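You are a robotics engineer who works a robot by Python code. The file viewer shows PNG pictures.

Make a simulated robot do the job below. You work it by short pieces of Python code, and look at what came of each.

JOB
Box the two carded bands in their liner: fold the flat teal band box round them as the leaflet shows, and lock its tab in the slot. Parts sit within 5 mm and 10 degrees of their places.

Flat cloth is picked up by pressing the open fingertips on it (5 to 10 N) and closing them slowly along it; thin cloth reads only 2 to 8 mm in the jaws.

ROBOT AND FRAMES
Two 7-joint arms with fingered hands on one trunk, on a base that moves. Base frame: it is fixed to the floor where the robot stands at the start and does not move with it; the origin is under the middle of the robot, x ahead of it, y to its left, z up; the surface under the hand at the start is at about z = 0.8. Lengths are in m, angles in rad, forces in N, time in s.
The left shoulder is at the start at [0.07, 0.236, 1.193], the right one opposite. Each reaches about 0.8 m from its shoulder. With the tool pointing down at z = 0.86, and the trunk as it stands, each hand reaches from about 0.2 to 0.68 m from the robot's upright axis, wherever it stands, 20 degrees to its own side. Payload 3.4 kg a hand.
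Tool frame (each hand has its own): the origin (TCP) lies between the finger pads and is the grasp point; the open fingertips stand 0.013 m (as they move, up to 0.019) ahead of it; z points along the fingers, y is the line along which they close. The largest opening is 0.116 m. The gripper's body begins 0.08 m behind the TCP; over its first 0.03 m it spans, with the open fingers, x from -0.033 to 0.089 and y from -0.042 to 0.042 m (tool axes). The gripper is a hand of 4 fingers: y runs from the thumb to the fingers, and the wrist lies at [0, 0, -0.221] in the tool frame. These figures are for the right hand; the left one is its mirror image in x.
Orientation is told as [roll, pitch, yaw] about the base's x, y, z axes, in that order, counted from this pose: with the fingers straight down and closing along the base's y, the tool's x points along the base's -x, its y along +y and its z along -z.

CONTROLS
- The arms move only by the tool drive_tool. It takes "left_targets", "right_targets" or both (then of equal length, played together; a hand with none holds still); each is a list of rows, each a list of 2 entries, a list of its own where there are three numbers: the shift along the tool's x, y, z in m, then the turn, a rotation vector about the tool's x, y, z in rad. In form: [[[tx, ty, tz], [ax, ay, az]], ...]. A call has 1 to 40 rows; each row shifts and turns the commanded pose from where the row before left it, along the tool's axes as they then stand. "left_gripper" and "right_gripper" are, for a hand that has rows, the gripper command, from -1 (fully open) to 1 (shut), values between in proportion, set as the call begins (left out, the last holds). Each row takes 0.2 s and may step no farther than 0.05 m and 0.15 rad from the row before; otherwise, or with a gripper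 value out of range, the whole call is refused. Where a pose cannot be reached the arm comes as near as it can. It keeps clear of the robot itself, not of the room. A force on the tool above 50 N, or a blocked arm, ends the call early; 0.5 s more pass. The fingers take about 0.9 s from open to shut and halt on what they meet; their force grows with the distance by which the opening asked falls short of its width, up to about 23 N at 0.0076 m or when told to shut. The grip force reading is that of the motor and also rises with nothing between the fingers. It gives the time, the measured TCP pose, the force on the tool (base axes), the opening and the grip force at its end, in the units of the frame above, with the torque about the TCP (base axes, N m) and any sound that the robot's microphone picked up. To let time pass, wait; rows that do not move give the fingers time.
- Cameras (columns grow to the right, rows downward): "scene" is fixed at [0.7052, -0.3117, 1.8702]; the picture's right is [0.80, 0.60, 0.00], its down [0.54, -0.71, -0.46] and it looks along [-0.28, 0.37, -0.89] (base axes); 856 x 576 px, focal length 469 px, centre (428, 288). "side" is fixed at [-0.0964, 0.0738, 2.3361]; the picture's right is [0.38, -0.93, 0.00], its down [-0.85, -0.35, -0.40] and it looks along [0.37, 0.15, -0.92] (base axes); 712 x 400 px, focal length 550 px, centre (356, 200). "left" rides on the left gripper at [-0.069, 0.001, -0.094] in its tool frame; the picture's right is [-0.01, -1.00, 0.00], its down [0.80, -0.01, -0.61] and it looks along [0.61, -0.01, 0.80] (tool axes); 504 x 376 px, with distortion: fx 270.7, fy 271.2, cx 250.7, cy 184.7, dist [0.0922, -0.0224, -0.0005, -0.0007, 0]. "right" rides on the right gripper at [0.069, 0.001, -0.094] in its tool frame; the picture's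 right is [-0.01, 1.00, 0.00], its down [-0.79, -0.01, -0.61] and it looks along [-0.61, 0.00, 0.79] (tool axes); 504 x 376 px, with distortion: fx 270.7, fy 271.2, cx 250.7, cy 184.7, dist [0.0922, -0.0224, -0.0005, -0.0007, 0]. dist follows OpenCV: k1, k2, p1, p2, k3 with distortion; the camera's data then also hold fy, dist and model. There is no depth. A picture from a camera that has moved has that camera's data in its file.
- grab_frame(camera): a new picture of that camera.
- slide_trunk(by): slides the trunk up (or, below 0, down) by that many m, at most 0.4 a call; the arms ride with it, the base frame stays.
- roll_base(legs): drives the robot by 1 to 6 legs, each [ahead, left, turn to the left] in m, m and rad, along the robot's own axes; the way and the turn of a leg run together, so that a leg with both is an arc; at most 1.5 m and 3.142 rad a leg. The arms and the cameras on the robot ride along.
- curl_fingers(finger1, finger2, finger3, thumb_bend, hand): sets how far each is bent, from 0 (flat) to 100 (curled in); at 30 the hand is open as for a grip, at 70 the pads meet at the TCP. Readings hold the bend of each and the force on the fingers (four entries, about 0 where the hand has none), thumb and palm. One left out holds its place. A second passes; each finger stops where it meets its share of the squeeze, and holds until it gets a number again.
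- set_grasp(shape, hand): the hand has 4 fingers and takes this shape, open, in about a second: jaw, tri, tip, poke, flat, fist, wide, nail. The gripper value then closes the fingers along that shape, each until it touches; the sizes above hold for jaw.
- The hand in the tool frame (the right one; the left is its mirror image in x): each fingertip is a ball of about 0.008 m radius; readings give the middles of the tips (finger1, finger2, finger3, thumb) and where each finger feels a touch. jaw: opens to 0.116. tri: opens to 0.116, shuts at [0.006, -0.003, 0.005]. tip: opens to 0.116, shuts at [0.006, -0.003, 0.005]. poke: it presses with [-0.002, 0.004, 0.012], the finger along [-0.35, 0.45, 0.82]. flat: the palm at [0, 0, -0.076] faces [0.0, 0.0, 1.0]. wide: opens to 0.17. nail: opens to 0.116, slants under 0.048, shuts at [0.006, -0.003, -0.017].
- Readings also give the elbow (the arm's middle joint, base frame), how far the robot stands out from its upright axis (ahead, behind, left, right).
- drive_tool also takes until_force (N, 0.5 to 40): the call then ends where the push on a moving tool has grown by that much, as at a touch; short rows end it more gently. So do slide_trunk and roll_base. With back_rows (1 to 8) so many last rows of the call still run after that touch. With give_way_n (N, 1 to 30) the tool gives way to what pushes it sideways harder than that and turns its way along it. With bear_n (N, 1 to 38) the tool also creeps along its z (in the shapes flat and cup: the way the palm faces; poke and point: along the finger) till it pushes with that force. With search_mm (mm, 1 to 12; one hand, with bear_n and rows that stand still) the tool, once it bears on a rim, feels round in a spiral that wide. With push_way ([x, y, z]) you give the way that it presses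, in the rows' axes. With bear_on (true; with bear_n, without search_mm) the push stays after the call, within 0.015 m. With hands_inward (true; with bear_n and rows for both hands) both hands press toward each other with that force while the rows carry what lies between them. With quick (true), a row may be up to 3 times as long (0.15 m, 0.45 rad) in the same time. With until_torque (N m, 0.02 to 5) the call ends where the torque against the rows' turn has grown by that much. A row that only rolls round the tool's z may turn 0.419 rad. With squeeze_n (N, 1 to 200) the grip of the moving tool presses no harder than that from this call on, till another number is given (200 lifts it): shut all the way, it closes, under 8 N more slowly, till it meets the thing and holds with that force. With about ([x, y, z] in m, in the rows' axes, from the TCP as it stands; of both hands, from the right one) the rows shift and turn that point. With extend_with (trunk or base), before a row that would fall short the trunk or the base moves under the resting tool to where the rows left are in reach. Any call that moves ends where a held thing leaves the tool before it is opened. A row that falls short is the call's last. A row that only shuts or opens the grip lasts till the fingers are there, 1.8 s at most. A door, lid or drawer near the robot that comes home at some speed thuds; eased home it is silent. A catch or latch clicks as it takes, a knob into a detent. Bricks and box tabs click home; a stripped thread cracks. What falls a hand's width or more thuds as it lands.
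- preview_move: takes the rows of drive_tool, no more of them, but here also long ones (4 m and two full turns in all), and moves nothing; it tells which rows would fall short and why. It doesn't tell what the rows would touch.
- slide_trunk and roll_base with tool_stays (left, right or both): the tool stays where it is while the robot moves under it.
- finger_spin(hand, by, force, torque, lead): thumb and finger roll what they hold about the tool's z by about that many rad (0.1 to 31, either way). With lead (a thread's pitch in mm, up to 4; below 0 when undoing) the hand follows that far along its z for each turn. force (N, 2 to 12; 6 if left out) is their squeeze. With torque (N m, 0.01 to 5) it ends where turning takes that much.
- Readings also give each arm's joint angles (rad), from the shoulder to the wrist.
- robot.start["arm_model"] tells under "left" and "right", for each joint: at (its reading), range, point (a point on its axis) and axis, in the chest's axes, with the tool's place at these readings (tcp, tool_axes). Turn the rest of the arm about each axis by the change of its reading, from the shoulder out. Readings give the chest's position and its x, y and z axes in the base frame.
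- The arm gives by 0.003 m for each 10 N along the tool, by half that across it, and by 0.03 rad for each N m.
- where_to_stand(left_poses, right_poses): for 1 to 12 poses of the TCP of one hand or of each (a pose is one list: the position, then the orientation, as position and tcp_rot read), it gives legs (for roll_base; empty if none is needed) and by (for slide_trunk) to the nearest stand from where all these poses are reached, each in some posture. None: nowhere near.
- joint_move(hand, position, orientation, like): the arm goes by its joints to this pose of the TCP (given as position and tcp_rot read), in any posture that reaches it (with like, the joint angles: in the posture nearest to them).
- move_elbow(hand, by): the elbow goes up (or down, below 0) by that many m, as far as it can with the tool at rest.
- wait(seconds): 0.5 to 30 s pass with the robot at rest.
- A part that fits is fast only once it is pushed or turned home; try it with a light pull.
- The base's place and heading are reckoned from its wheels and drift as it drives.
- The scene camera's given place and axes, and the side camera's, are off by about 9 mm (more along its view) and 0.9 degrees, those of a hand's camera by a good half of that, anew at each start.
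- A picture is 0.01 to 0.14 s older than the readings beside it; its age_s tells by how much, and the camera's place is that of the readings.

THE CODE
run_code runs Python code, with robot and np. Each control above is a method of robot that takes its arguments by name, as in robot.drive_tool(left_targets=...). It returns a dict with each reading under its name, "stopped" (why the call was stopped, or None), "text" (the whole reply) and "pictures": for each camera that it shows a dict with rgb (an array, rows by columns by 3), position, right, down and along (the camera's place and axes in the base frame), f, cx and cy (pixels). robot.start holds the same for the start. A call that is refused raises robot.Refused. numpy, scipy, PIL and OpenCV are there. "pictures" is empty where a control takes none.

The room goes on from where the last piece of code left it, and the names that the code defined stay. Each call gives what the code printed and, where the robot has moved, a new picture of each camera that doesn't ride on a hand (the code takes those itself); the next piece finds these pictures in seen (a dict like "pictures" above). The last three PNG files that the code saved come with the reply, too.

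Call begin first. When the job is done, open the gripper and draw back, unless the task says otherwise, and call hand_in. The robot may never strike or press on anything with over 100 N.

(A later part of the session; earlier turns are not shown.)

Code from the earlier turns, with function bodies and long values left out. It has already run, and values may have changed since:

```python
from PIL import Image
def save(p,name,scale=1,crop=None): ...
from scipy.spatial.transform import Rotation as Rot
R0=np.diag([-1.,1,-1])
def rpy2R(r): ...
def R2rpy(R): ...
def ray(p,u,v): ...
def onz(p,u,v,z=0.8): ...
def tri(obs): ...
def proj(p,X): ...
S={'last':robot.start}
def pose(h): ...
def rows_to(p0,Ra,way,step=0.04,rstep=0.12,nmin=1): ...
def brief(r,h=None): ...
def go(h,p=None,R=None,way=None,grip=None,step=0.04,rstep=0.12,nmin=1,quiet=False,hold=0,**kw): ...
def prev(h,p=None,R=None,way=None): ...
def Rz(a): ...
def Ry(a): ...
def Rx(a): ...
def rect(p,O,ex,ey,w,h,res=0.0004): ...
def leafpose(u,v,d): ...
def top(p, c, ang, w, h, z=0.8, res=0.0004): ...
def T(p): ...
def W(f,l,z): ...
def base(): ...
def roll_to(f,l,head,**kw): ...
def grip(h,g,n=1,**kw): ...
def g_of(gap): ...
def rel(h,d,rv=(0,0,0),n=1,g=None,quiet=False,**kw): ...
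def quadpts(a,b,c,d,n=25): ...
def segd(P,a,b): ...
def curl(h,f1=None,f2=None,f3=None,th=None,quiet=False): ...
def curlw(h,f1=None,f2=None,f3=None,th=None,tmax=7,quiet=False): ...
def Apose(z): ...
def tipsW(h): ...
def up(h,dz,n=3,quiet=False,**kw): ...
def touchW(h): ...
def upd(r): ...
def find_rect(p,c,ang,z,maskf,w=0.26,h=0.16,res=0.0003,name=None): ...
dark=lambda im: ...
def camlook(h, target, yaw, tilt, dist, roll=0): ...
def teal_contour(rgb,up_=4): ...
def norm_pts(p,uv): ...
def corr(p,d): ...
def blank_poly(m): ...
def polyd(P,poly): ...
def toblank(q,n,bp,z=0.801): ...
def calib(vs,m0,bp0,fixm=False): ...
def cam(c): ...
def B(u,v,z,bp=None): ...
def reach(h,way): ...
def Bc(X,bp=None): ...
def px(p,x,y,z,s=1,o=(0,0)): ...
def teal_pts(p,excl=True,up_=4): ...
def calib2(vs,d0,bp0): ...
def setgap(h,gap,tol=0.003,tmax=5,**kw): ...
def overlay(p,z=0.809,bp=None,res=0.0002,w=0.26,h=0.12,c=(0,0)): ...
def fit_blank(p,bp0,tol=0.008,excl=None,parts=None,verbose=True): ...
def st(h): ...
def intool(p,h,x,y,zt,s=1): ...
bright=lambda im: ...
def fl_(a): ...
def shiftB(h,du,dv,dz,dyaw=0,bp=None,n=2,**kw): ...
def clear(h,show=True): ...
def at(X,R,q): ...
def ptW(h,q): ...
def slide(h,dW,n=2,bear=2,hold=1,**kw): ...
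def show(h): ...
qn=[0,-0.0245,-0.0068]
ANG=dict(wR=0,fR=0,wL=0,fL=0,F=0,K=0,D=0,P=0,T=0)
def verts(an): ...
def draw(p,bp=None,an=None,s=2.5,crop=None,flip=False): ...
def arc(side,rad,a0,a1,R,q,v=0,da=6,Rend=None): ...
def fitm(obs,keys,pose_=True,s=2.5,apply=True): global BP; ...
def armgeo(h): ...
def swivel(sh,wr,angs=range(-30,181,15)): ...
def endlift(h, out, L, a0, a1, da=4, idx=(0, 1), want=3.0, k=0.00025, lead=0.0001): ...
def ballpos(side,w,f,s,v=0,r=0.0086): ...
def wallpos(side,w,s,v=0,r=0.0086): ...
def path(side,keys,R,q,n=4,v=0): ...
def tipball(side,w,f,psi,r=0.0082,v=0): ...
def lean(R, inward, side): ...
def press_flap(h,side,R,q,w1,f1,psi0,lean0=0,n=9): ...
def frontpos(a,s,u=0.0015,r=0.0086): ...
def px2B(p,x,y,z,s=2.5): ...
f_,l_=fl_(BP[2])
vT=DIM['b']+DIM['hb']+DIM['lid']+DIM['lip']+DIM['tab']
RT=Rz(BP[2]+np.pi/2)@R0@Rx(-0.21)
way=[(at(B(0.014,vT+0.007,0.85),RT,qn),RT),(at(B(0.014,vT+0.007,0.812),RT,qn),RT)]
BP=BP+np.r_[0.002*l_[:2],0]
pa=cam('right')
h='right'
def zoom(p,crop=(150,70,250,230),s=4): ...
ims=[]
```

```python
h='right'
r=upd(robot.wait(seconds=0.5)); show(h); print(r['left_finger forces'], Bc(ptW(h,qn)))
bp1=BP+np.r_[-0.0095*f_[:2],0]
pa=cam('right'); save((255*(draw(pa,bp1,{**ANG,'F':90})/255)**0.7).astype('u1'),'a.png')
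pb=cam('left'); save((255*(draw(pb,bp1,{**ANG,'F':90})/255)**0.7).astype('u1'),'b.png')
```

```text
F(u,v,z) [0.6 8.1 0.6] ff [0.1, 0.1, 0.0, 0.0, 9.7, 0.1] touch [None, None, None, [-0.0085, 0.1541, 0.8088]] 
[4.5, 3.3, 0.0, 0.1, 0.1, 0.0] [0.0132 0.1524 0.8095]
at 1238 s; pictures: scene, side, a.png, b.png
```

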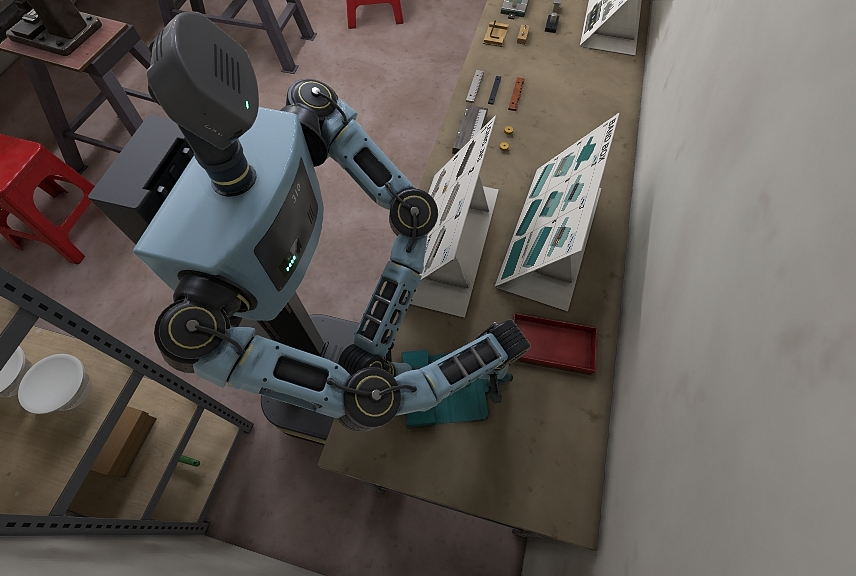

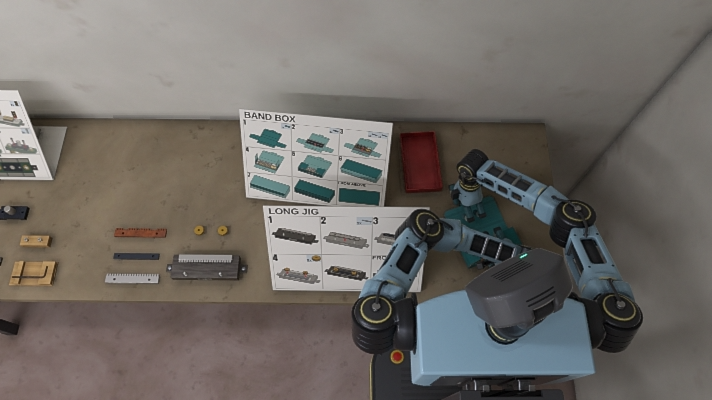

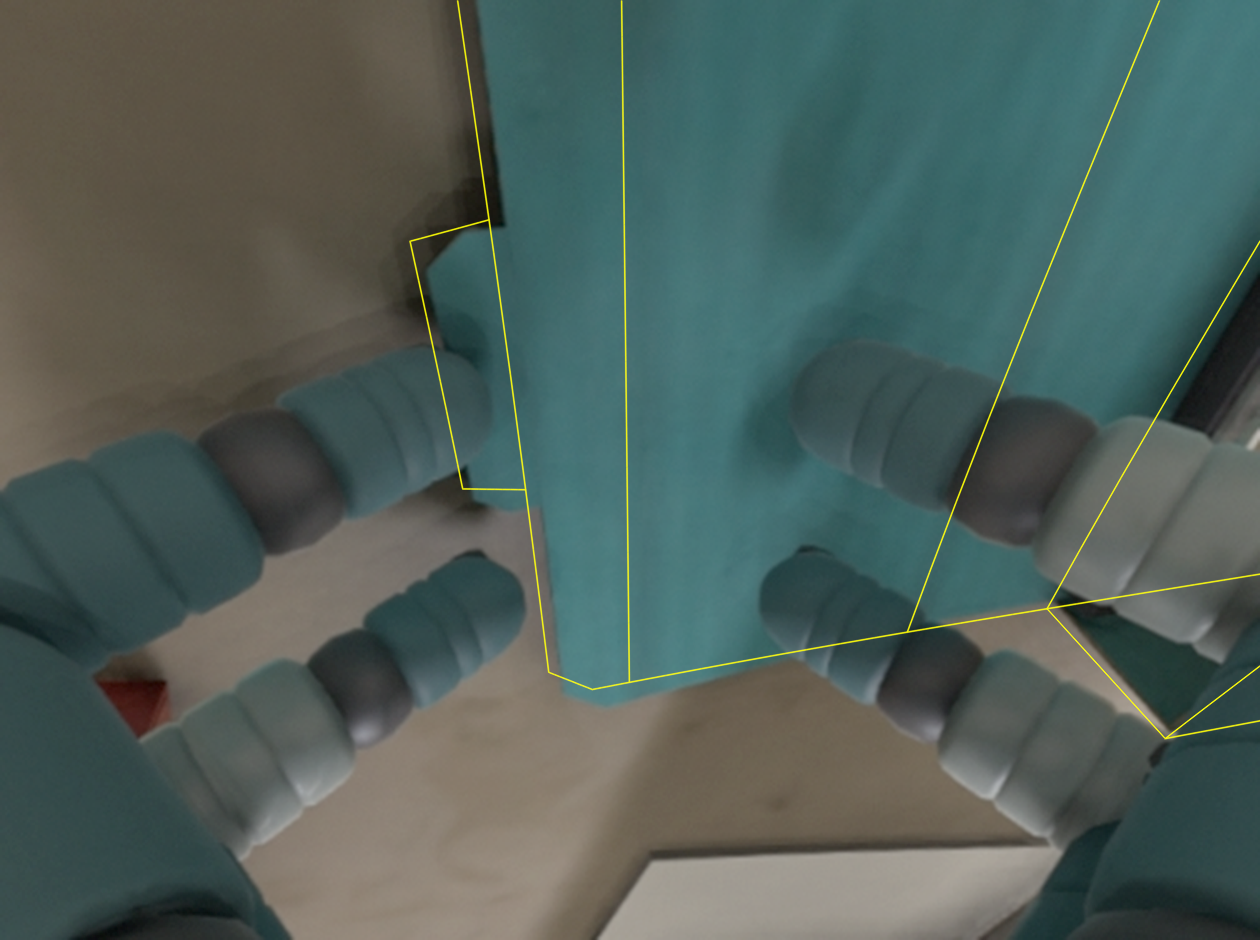

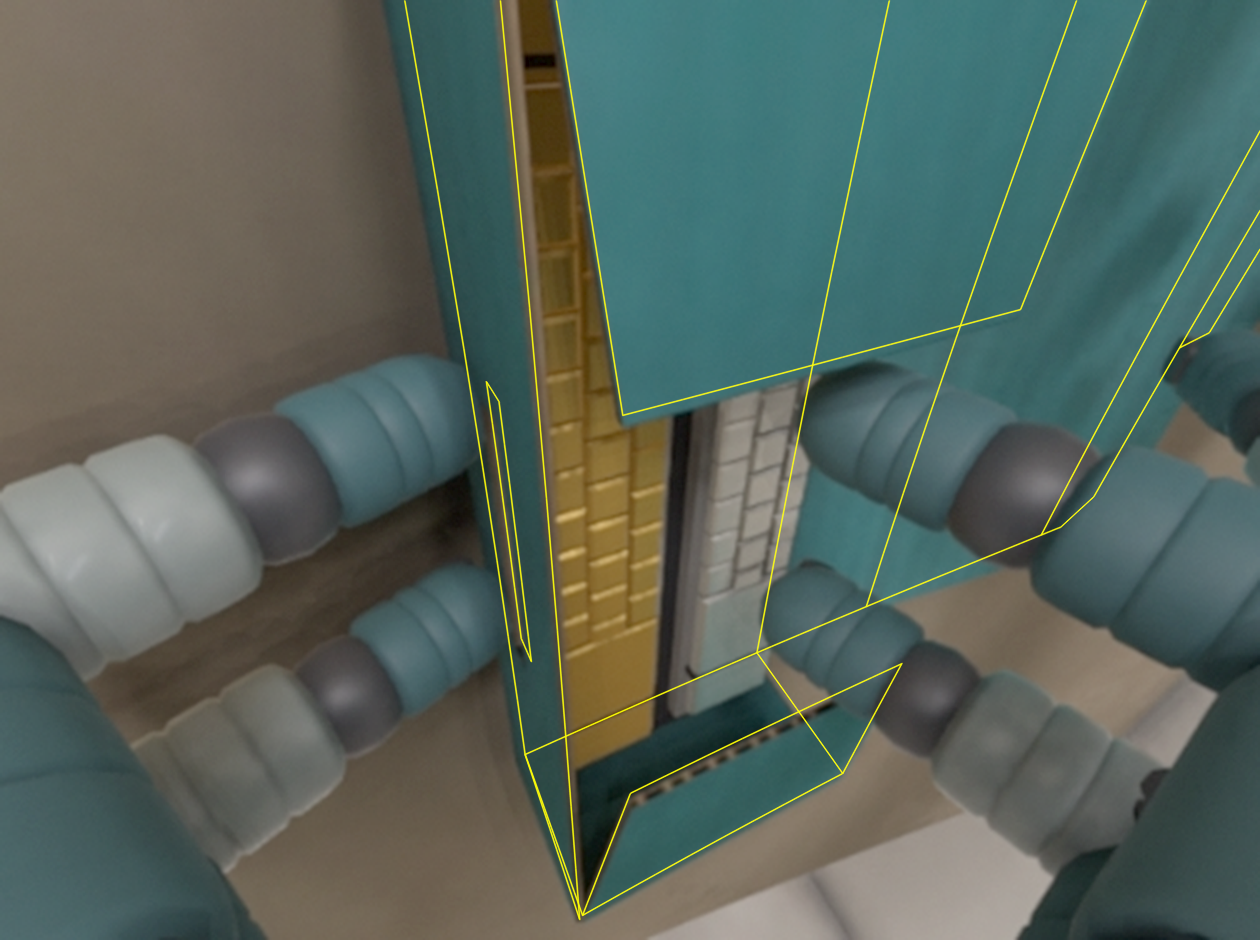

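```python
h='right'
def turn_about(h,q,rvW,dW=(0,0,0),n=3):
    p,R=pose(h); R1=Rot.from_rotvec(np.array(rvW)).as_matrix()@R
    X=p+R@np.array(q); p1=X+np.array(dW)-R1@np.array(q)
    a={h+'_targets':[[list(map(float,R.T@np.array(dW)/n)),list(map(float,R.T@np.array(rvW)/n))]]*n}
    return upd(robot.drive_tool(**a,about=list(map(float,q))))
qin=np.array([0,0.0245,-0.0068])
print(Bc(ptW(h,qin)))
ims=[]
for i in range(6):
    r=turn_about(h,qn,-0.055*l_,(0,0,-0.0004),n=2); show(h)
    print(' outer',Bc(ptW(h,qn)),'inner',Bc(ptW(h,qin)),'L',r['left_finger forces'][:2],'lean',(pose(h)[1][:,2]@f_).round(3))
    ims.append(zoom(cam(h),s=3))
    ff=r['right_finger forces']
    if ff[4]<0.5 or ff[0]+ff[1]>3: break
save(np.hstack(ims),'a.png')
pa=cam('right'); save((255*(draw(pa,bp1,{**ANG,'F':90})/255)**0.7).astype('u1'),'b.png')
```

```text
[0.0131 0.1045 0.8194]
F(u,v,z) [0.2 0.3 0.5] ff [0.0, 0.0, 0.0, 0.1, 0.1, 0.1] touch None 
 outer [0.0145 0.1485 0.8068] inner [0.0143 0.1    0.8143] L [0.4, 0.3] lean -0.152
at 1239 s; pictures: scene, side, a.png, b.png
```

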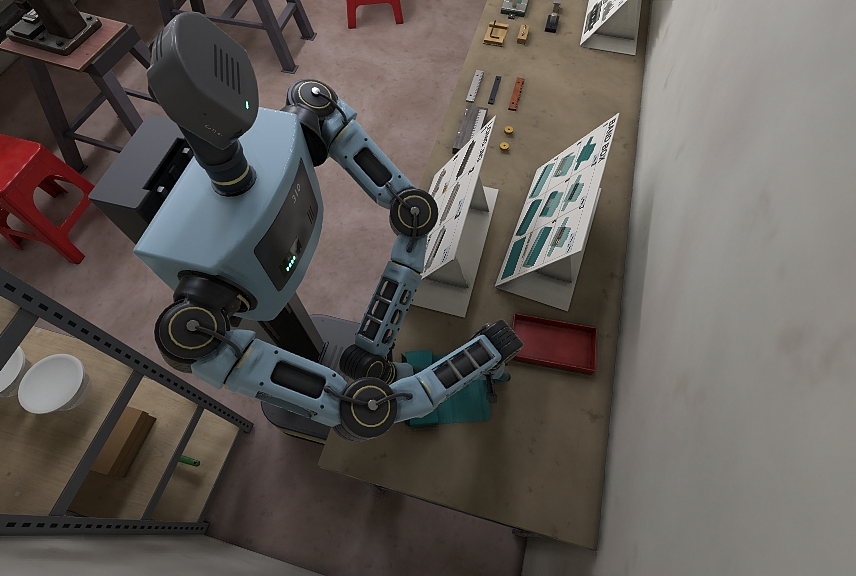

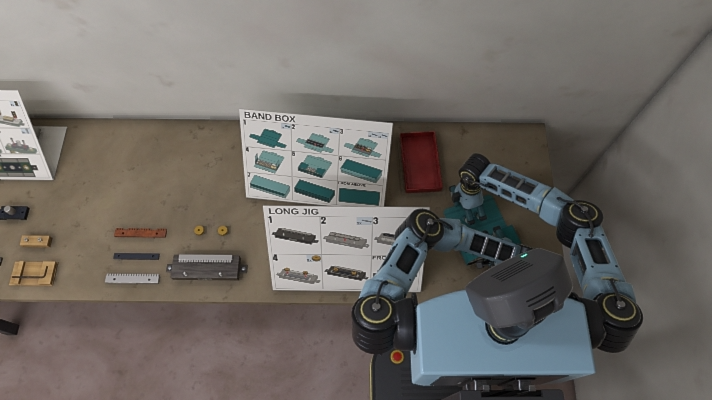

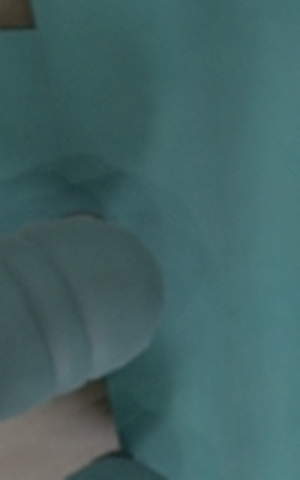

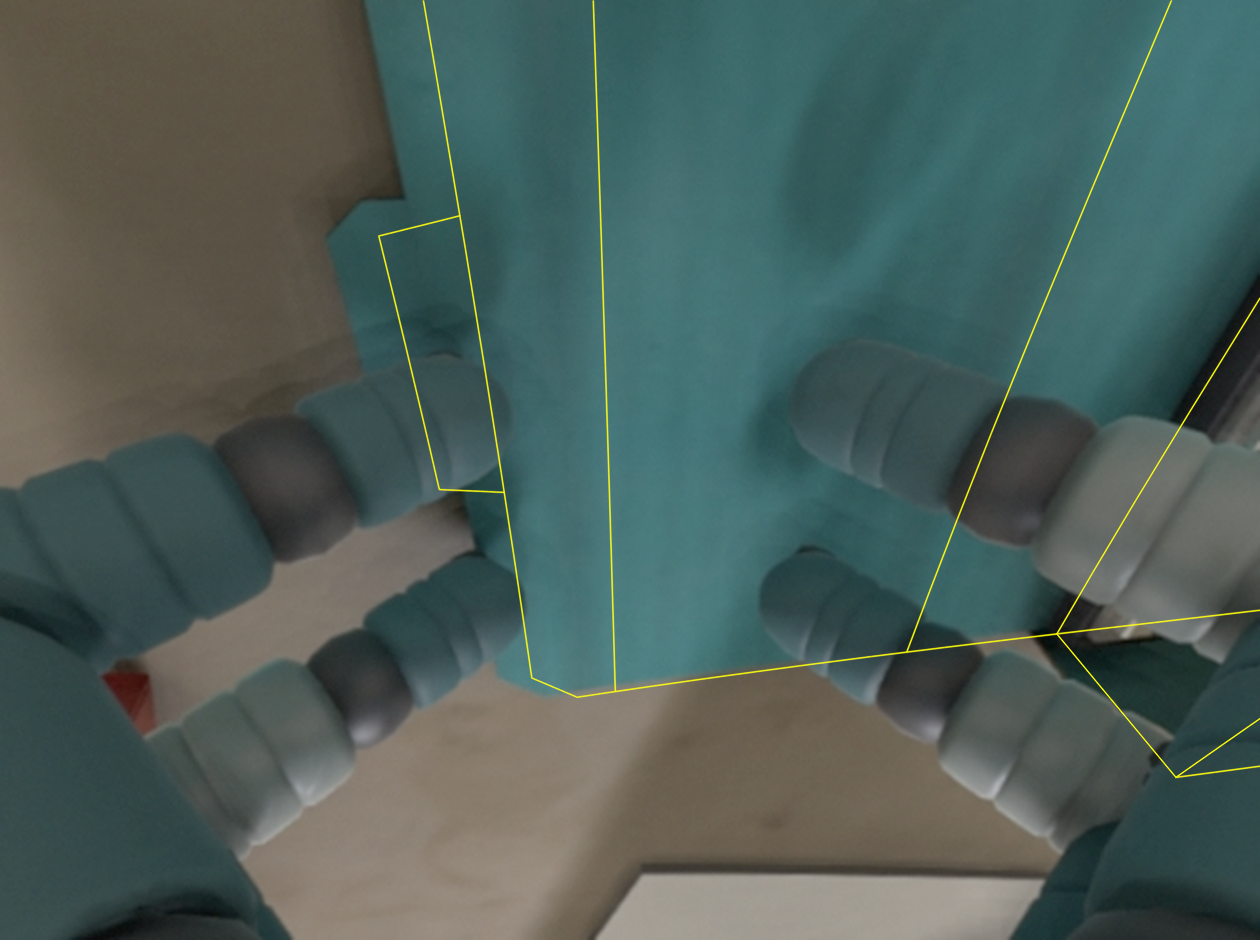

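```python
h='right'
up(h,0.02,n=2,quiet=True)
RT=Rz(BP[2]+np.pi/2)@R0@Rx(-0.24)
go(h,at(B(0.014,vT+0.007,0.825),RT,qn),RT,hold=2); setgap(h,0.04); print(S['last']['right_fingertips'])
pa=cam('right'); save((255*(draw(pa)/255)**0.7).astype('u1'),'a.png')
pb=cam('left'); save((255*(draw(pb)/255)**0.7).astype('u1'),'b.png')
```

```text
R t 1241.0 p [0.6215, 0.0076, 0.8241] rpy [0.239, 0.004, 2.29] F [0.3, -0.3, -0.9] gap 0.0388 gf 0.0 ff [0.0, 0.0, 0.0, 0.0, 0.0, 0.0]
[[0.0193, 0.0259, -0.016], [-0.0189, 0.0258, -0.0153], [-0.0196, -0.0254, -0.016], [0.0177, -0.0256, -0.015]]
at 1241 s; pictures: scene, side, a.png, b.png
```

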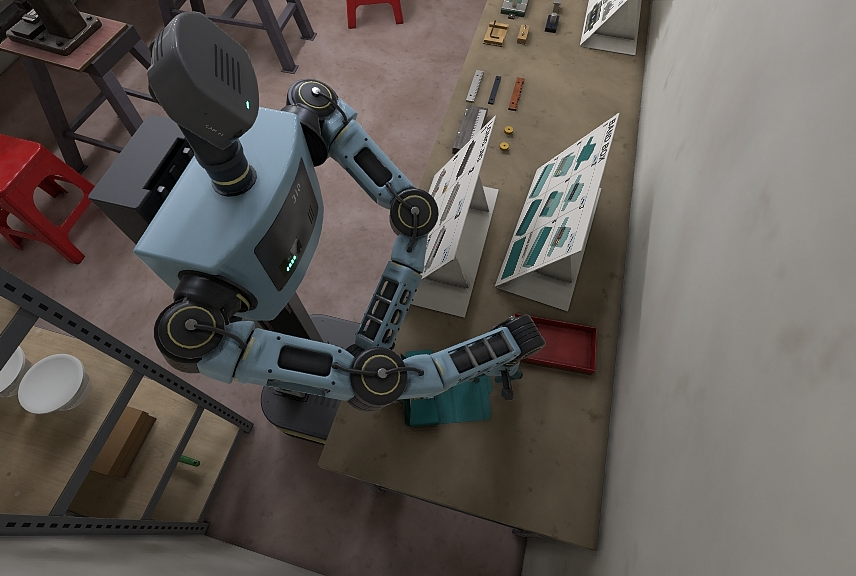

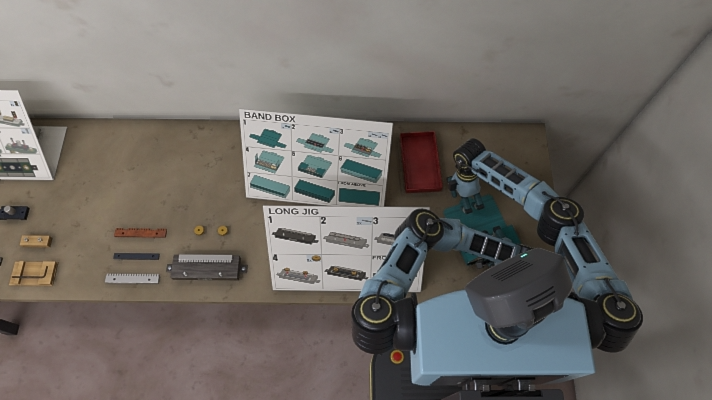

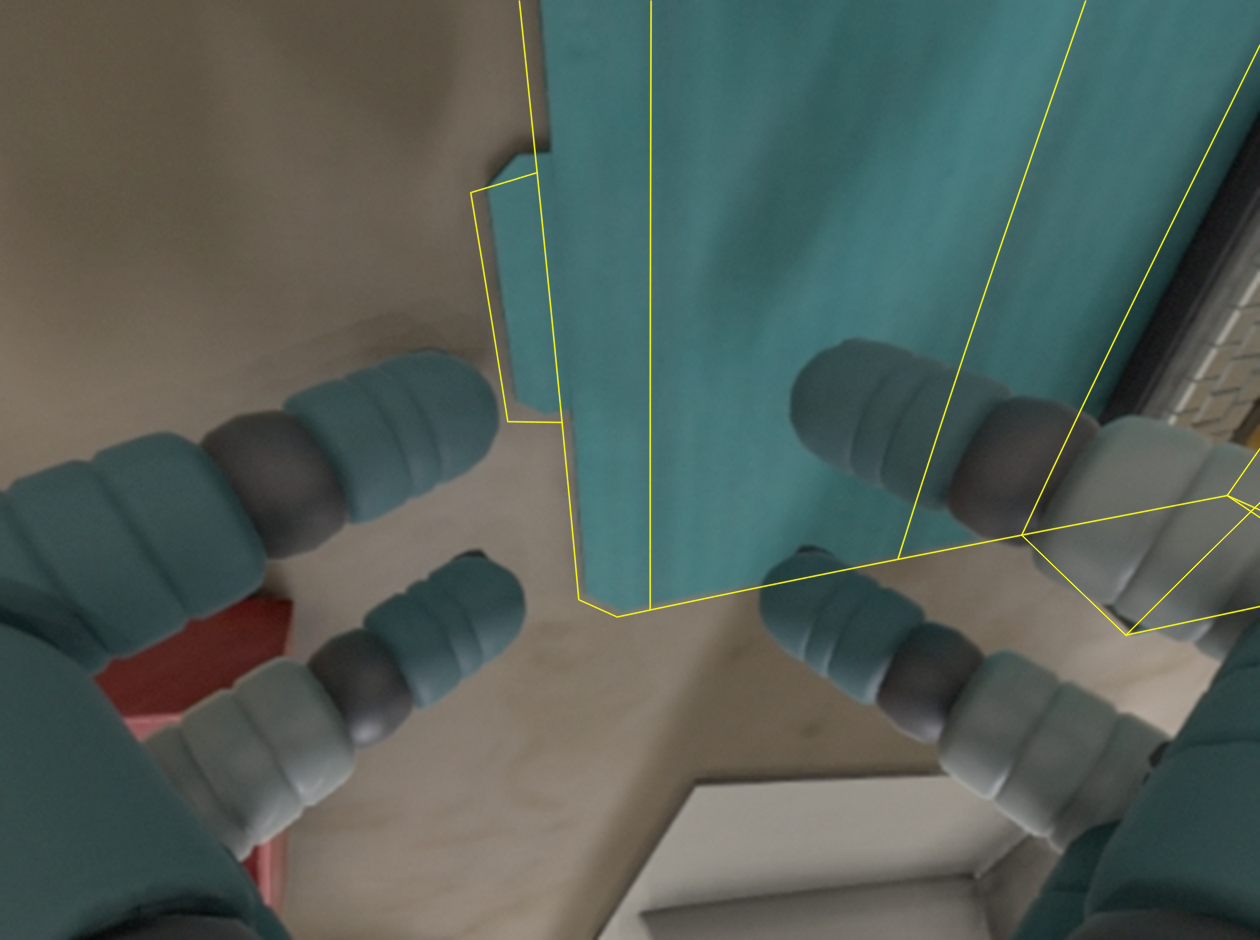

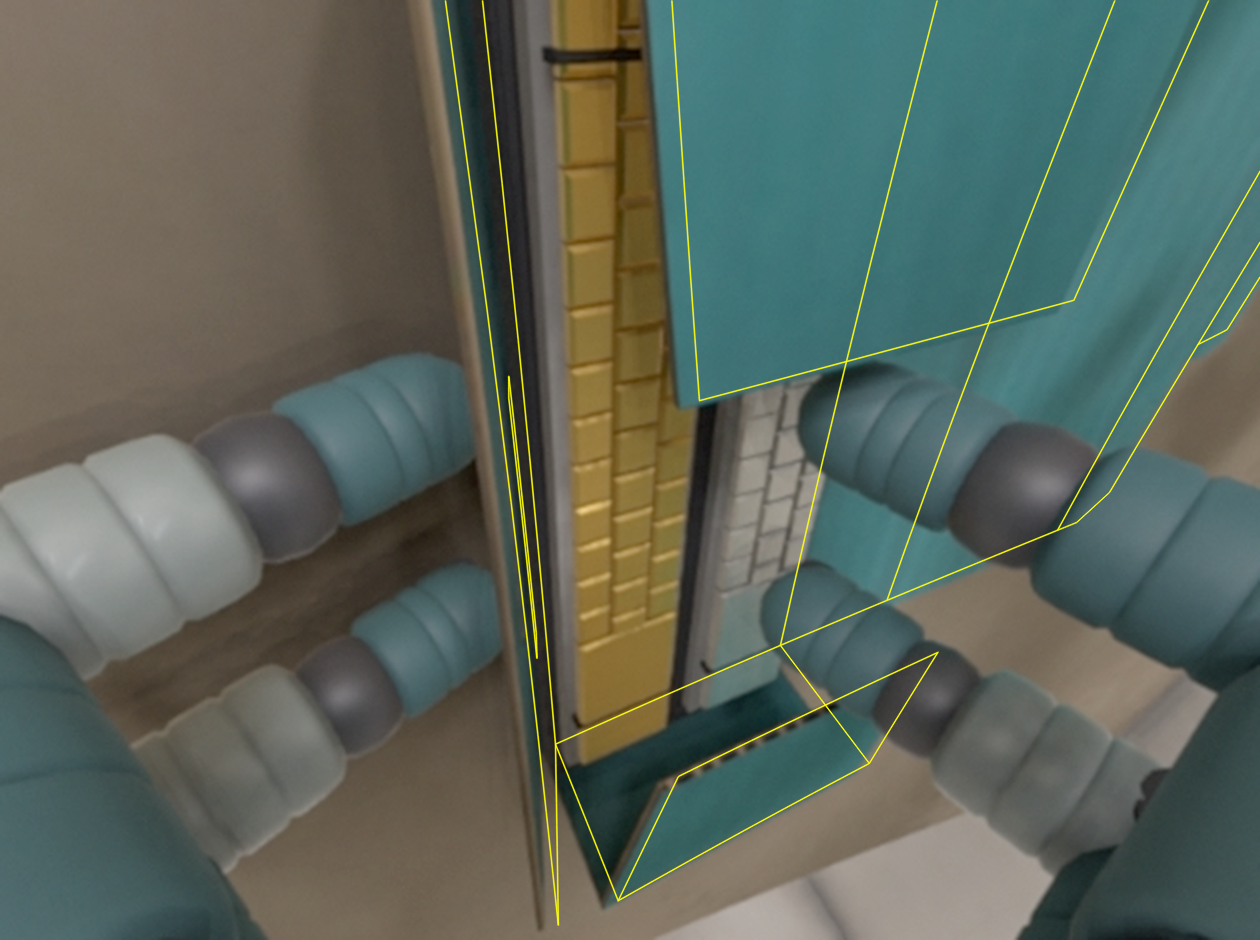

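```python
fitm([(pa,{'tbR':(550,152),'tbL':(570,409),'PL':(583,598),'chL':(620,613)}),(pb,{'tLf':(678,406),'wRf':(609,907),'FR':(541,929)})],['F'])
f_,l_=fl_(BP[2])
h='right'
RT=Rz(BP[2]+np.pi/2)@R0@Rx(-0.25)
way=[(at(B(0.017,vT+0.005,0.81),RT,qn),RT)]
print(reach(h,way+[(at(B(0.017,vT+0.005,0.797),RT,qn),RT)]))
go(h,way=way,hold=2,quiet=True); clear(h)
up(h,-0.015,n=5,until_force=2,quiet=True)
r=slide(h,[0,0,0],n=1,bear=2); show(h); print(Bc(ptW(h,qn)))
r=slide(h,-0.005*f_,n=3,bear=2); show(h); print(Bc(ptW(h,qn)))
for i in range(8):
    r=slide(h,-0.0013*f_,n=1,bear=2,hold=2); show(h); print(Bc(ptW(h,qn)),r['left_finger forces'][:2])
    if sum(r['left_finger forces'][:2])>2.6: break
```

```text
pose [ 0.5232 -0.0991  0.7143] shift [-0.0005 -0.002 ] -0.0109 {'F': 70.9} res {'PL': [-0.1, -2.4], 'tLf': [2.4, 0.1], 'wRf': [-1.9, 0.5], 'FR': [0.1, 1.8]}
True
right clear {'jig': (0.141, 'f1'), 'bb': (0.165, 'wrist'), 'wallR': (0.302, 'upper'), 'wallB': (0.179, 'wrist')} elbow [ 0.393 -0.369  1.131] tcp [ 0.579 -0.223  0.81 ]
R t 1243.8 p [0.6203, 0.0068, 0.8001] rpy [0.247, -0.004, 2.29] F [-0.5, -0.5, 2.5] gap 0.0388 gf 0.1 ff [0.0, 0.0, 0.6, 0.1, 1.7, 0.0]
  STOPPED: stopped in row 5 (right hand): the force on the tool changed by as much as was asked; the commanded pose now lies on the row's line, as far along as the tool got
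F(u,v,z) [ 0.1 -1.5  1.5] ff [0.1, 0.0, 0.0, 0.0, 1.7, 0.2] touch [None, None, None, [-0.008, 0.1703, 0.8007]] 
[0.016  0.1684 0.8015]
F(u,v,z) [-0.8 -0.   0.8] ff [0.0, 0.1, 0.0, 0.0, 0.4, 0.1] touch [None, None, None, [0.0033, 0.1652, 0.7987]] 
[0.0166 0.1638 0.8005]
F(u,v,z) [-0.3  0.9  2.5] ff [0.0, 0.1, 1.4, 0.1, 1.0, 0.1] touch [None, None, [0.0328, 0.1626, 0.7994], [-0.0058, 0.1637, 0.8016]] 
[0.0162 0.1625 0.8009] [0.0, 0.1]
F(u,v,z) [0.1 1.1 4. ] ff [0.0, 0.0, 0.0, 0.1, 5.2, 0.0] touch [None, None, None, [-0.0041, 0.1621, 0.8005]] 
[0.0166 0.1605 0.8019] [0.1, 0.4]
F(u,v,z) [0.1 2.8 2. ] ff [0.0, 0.0, 0.0, 0.0, 4.2, 0.1] touch [None, None, None, [-0.0016, 0.1623, 0.8001]] 
[0.0166 0.1604 0.8003] [0.4, 0.9]
F(u,v,z) [0.5 2.5 0.8] ff [0.0, 0.1, 0.0, 0.1, 2.4, 0.1] touch [None, None, None, [-0.0028, 0.1612, 0.8018]] 
[0.0171 0.1595 0.8014] [0.5, 0.9]
F(u,v,z) [-0.4  4.   2.8] ff [0.0, 0.0, 0.0, 0.0, 5.3, 0.1] touch [None, None, None, [-0.0012, 0.1589, 0.8012]] 
[0.0169 0.1575 0.8018] [0.8, 1.2]
F(u,v,z) [-0.1  5.   1.5] ff [0.1, 0.0, 0.0, 0.0, 6.0, 0.0] touch [None, None, None, [-0.0059, 0.1569, 0.8018]] 
[0.0151 0.1559 0.8019] [1.2, 1.9]
at 1251 s; pictures: scene, side
```

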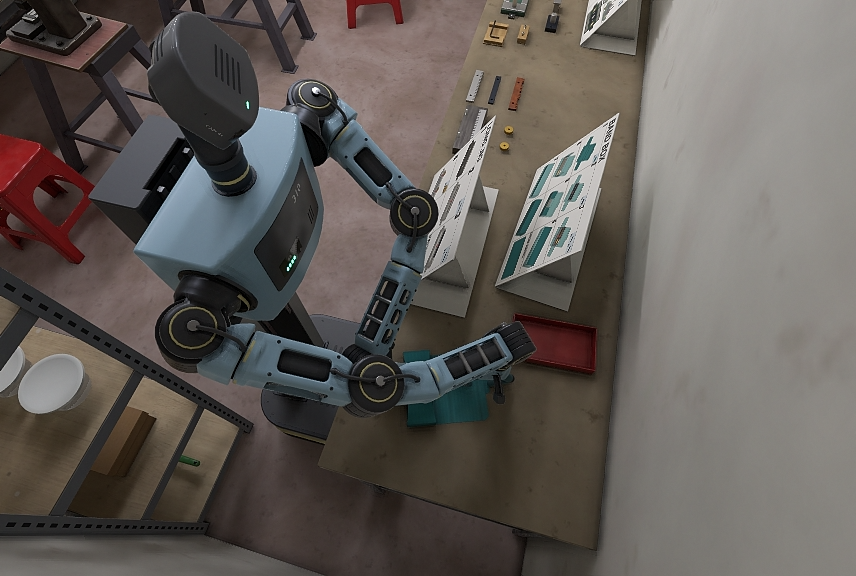

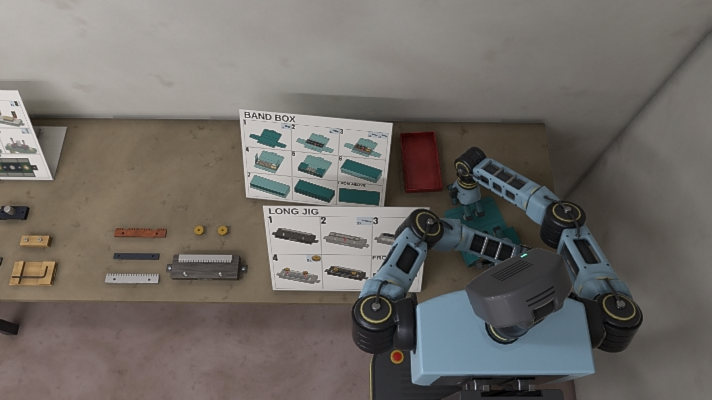

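```python
pr=cam('right'); pl=cam('left'); ps=cam('scene')
save(draw(pr),'r.png'); save(draw(pl),'l.png'); save(ps,'s.png',1.6)
r=upd(robot.wait(seconds=0.5)); show('right'); show('left'); print(Bc(tipsW('right')).round(4),Bc(tipsW('left')).round(4)); print(r['text'])
```

```text
F(u,v,z) [-0.3  4.8  1.5] ff [0.0, 0.0, 0.3, 0.0, 6.0, 0.1] touch [None, None, None, [-0.0054, 0.1569, 0.8013]] 
F(u,v,z) [-0.4 -3.5  0.4] ff [1.5, 2.0, 0.1, 0.0, 0.1, 0.0] touch [[0.0159, -0.0391, 0.8097], [-0.0209, -0.0397, 0.8099], None, None] 
[[-0.0046  0.1094  0.823 ]
 [ 0.0336  0.1091  0.8225]
 [ 0.0339  0.1605  0.8093]
 [-0.0034  0.1593  0.8106]] [[ 0.0163 -0.0459  0.8097]
 [-0.0216 -0.0442  0.8104]
 [-0.0217  0.0048  0.8333]
 [ 0.0163  0.0033  0.8334]]
t: 1251.7
left_position: [0.5141, -0.1101, 0.8087]
left_tcp_rot: [-0.452, 0.002, 2.291]
left_contact_force: [-2.4, -2.6, 0.4]
left_mean force: [-2.06, -1.87, 0.43]
left_torque: [-0.02, 0.0, -0.01]
left_finger_gap: 0.0439
left_finger_force: 0.1
left_shape: nail
left_bend: [59.0, 59.0, 59.0, 48.0]
left_finger forces: [1.5, 2.0, 0.1, 0.0, 0.1, 0.0]
left_fingertips: [[-0.0188, 0.028, -0.0148], [0.0191, 0.0265, -0.0147], [0.0195, -0.0276, -0.0139], [-0.0185, -0.0265, -0.0146]]
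left_touch: [[-0.0183, 0.0219, -0.0118], [0.0184, 0.0226, -0.0123], -, -]
left_joint angles: [1.189, -0.319, -2.016, 1.314, -2.255, 1.442, 2.215]
left_elbow: [0.3628, 0.097, 1.1296]
right_position: [0.612, -0.0023, 0.8012]
right_tcp_rot: [0.249, -0.005, 2.291]
right_contact_force: [3.8, 2.9, 1.5]
right_mean force: [3.65, 2.63, 1.71]
right_torque: [0.03, -0.02, 0.11]
right_finger_gap: 0.0402
right_finger_force: 0.0
right_shape: nail
right_bend: [60.0, 60.0, 60.0, 48.0]
right_finger forces: [0.0, 0.0, 0.3, 0.0, 6.0, 0.1]
right_fingertips: [[0.0193, 0.0259, -0.016], [-0.0189, 0.0258, -0.0153], [-0.0188, -0.0272, -0.0152], [0.0185, -0.0255, -0.0163]]
right_touch: [-, -, -, [0.0205, -0.0254, -0.0067]]
right_joint angles: [1.148, 0.033, -1.6, 0.749, -1.731, 1.461, 0.401]
right_elbow: [0.5087, -0.2141, 1.1225]
trunk travel left (down, up): [-0.743, 0.197]
robot x, y, heading: [0.1295, -0.1307, 0.382]
stands out: [0.604, 0.263, 0.302, 0.293]
chest position: [0.1341, -0.1317, 1.2359]
chest axes: [[0.9284, 0.3716, -0.0029], [-0.3716, 0.9284, 0.0006], [0.0029, 0.0005, 1.0]]
at 1252 s; pictures: scene, side, r.png, l.png, s.png
```

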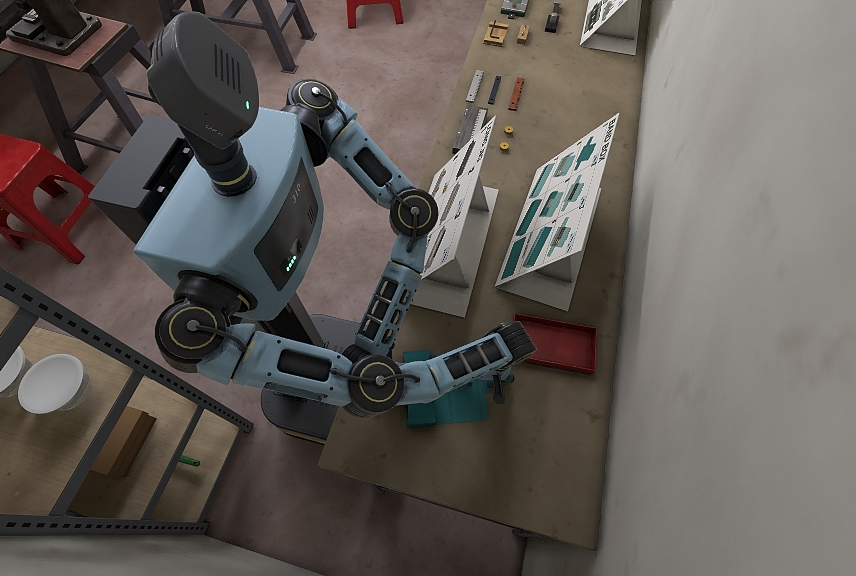

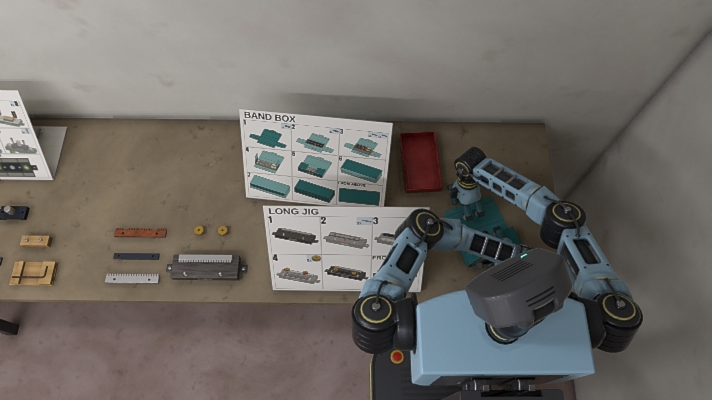

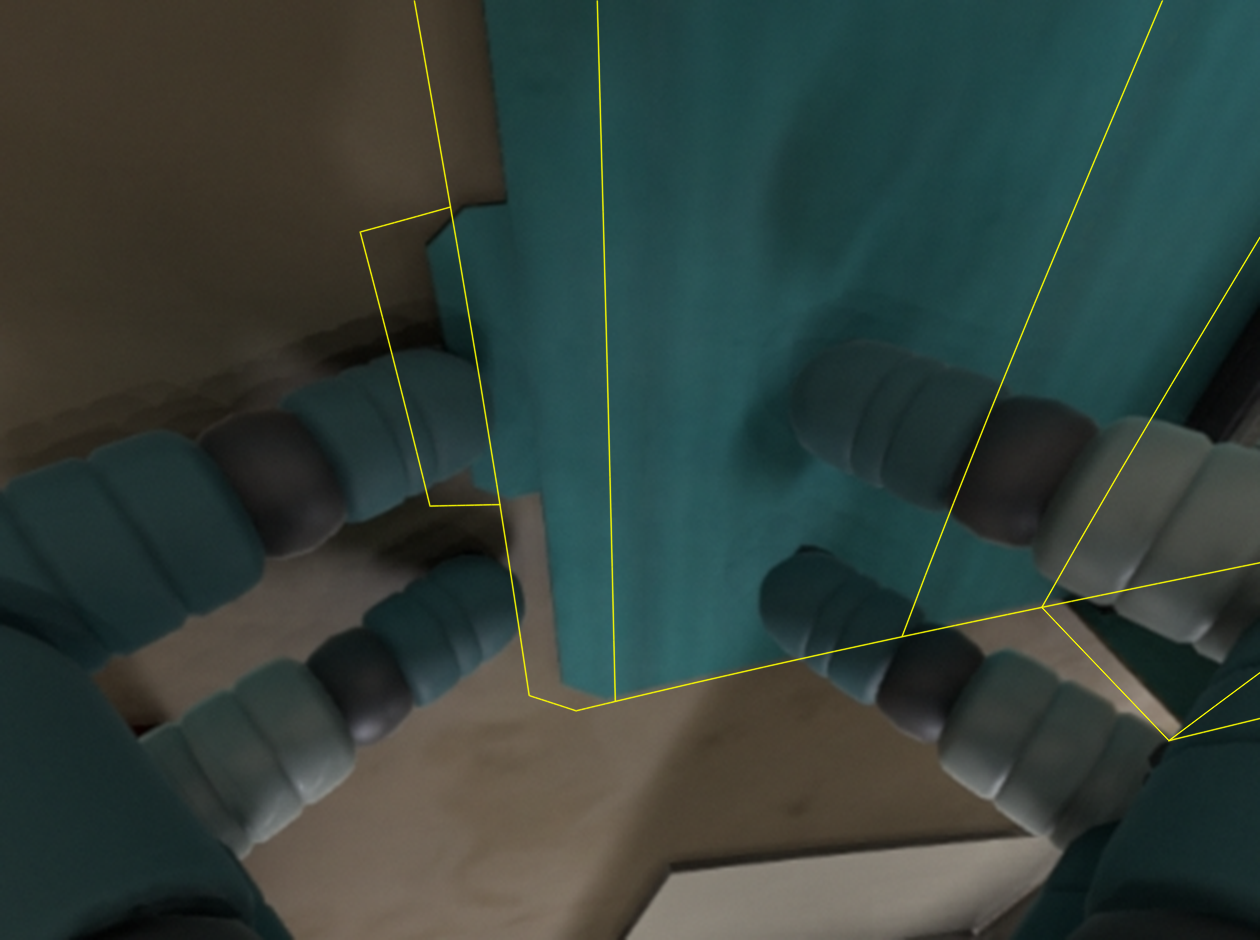

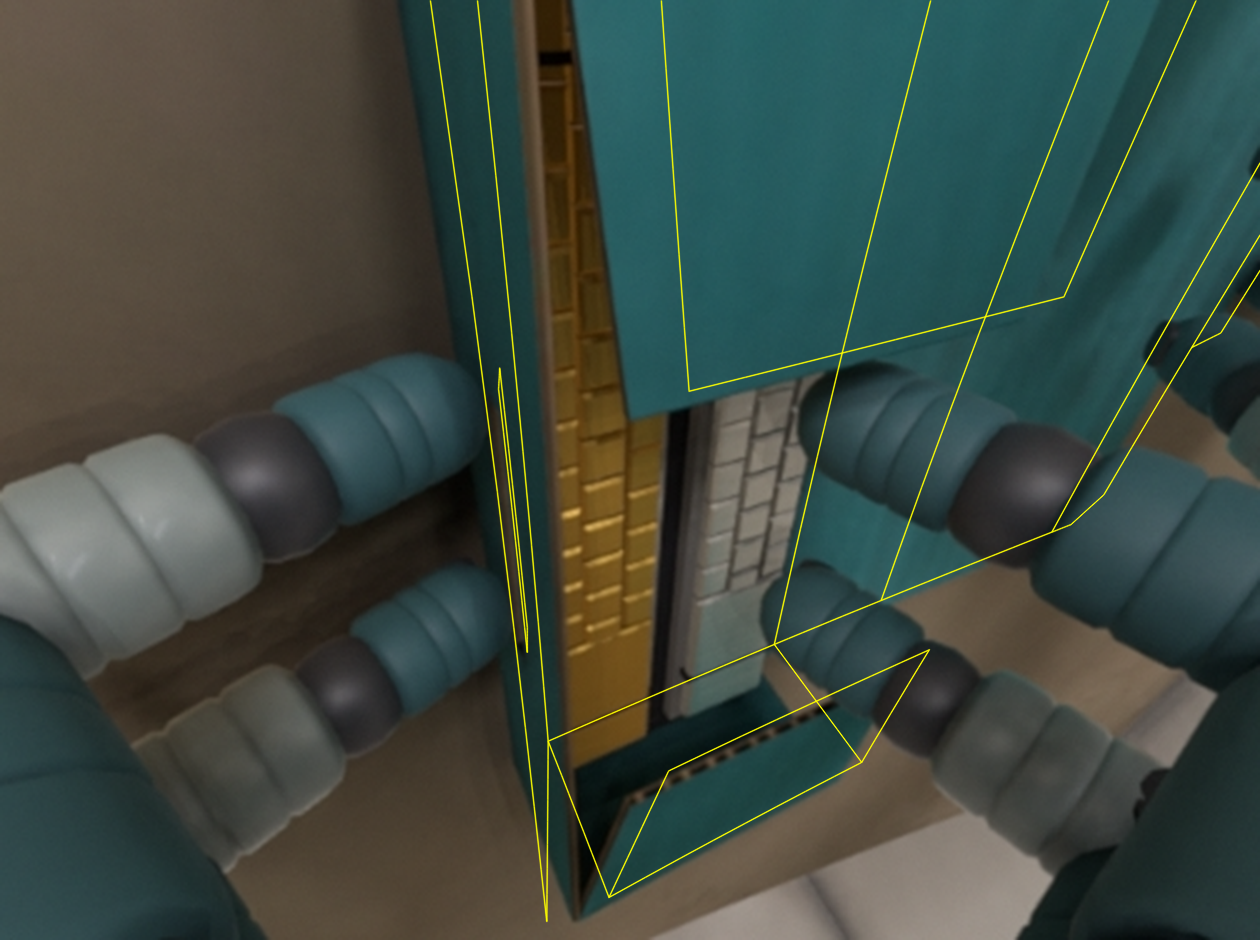

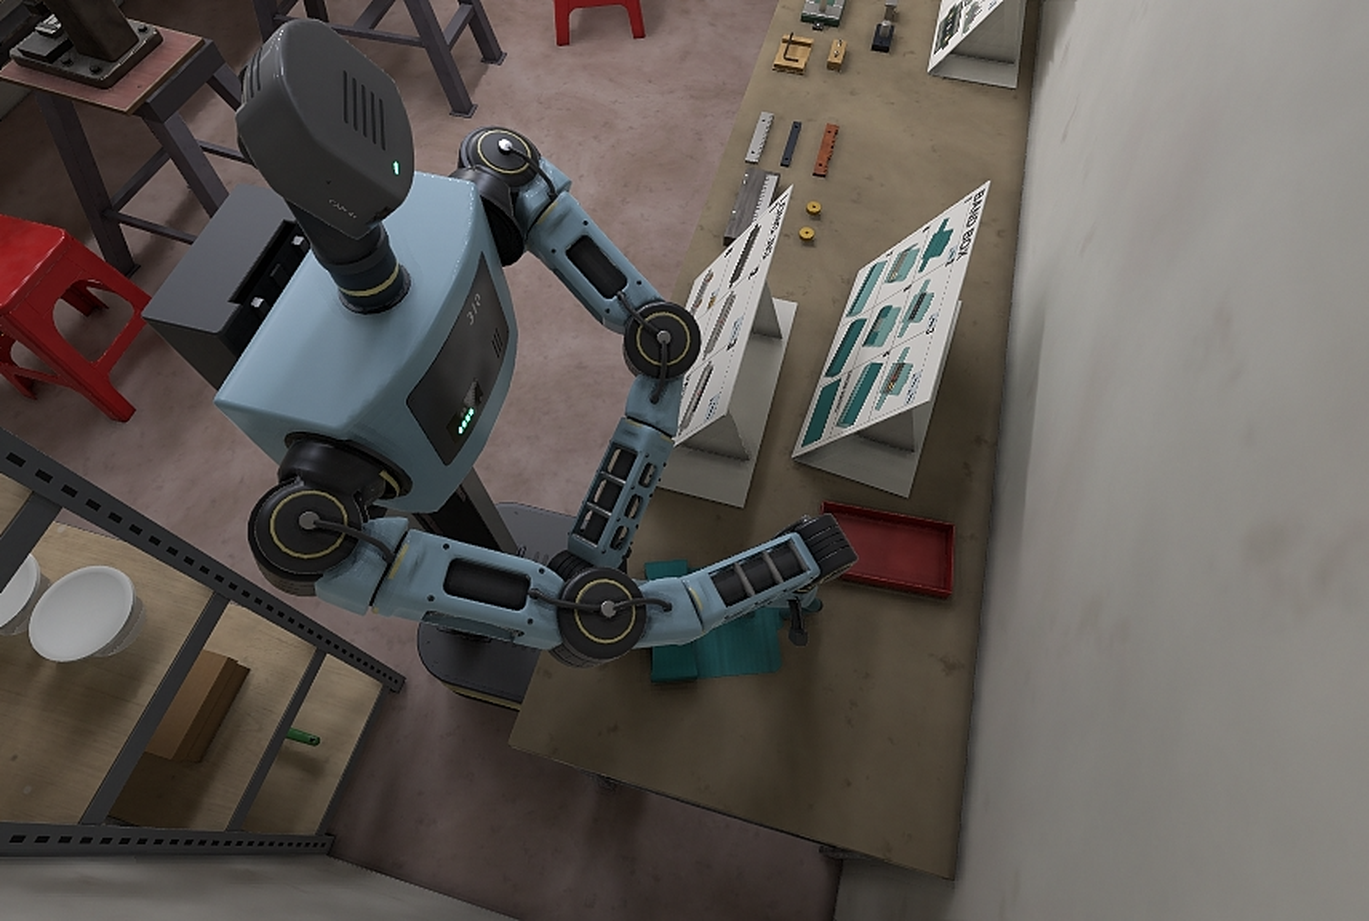

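```python
f_,l_=fl_(BP[2])
a=endlift('right',f_,0.095,0,30,da=3,idx=(2,4),want=4.5)
show('left')
pr=cam('right'); pl=cam('left')
save(pr,'r.png',2); save(pl,'l.png',2)
```

```text
3 F(u,v,z) [0.3 2.4 0.3] ff [0.1, 0.0, 0.0, 0.0, 2.4, 0.0] touch [None, None, None, [0.0014, 0.1573, 0.8044]] 
6 F(u,v,z) [ 0.3  2.5 -0.5] ff [0.1, 0.0, 0.1, 0.0, 2.9, 0.0] touch [None, None, None, [-0.0039, 0.1568, 0.8098]] 
9 F(u,v,z) [-0.4 -1.  -0.1] ff [0.0, 0.0, 0.1, 0.1, 0.0, 0.0] touch None 
lost
F(u,v,z) [ 0.5 -0.6  0.1] ff [0.4, 0.2, 0.1, 0.0, 0.1, 0.0] touch [[0.0182, -0.0364, 0.8128], [-0.0205, -0.0365, 0.8124], None, None]
at 1254 s; pictures: scene, side, r.png, l.png
```

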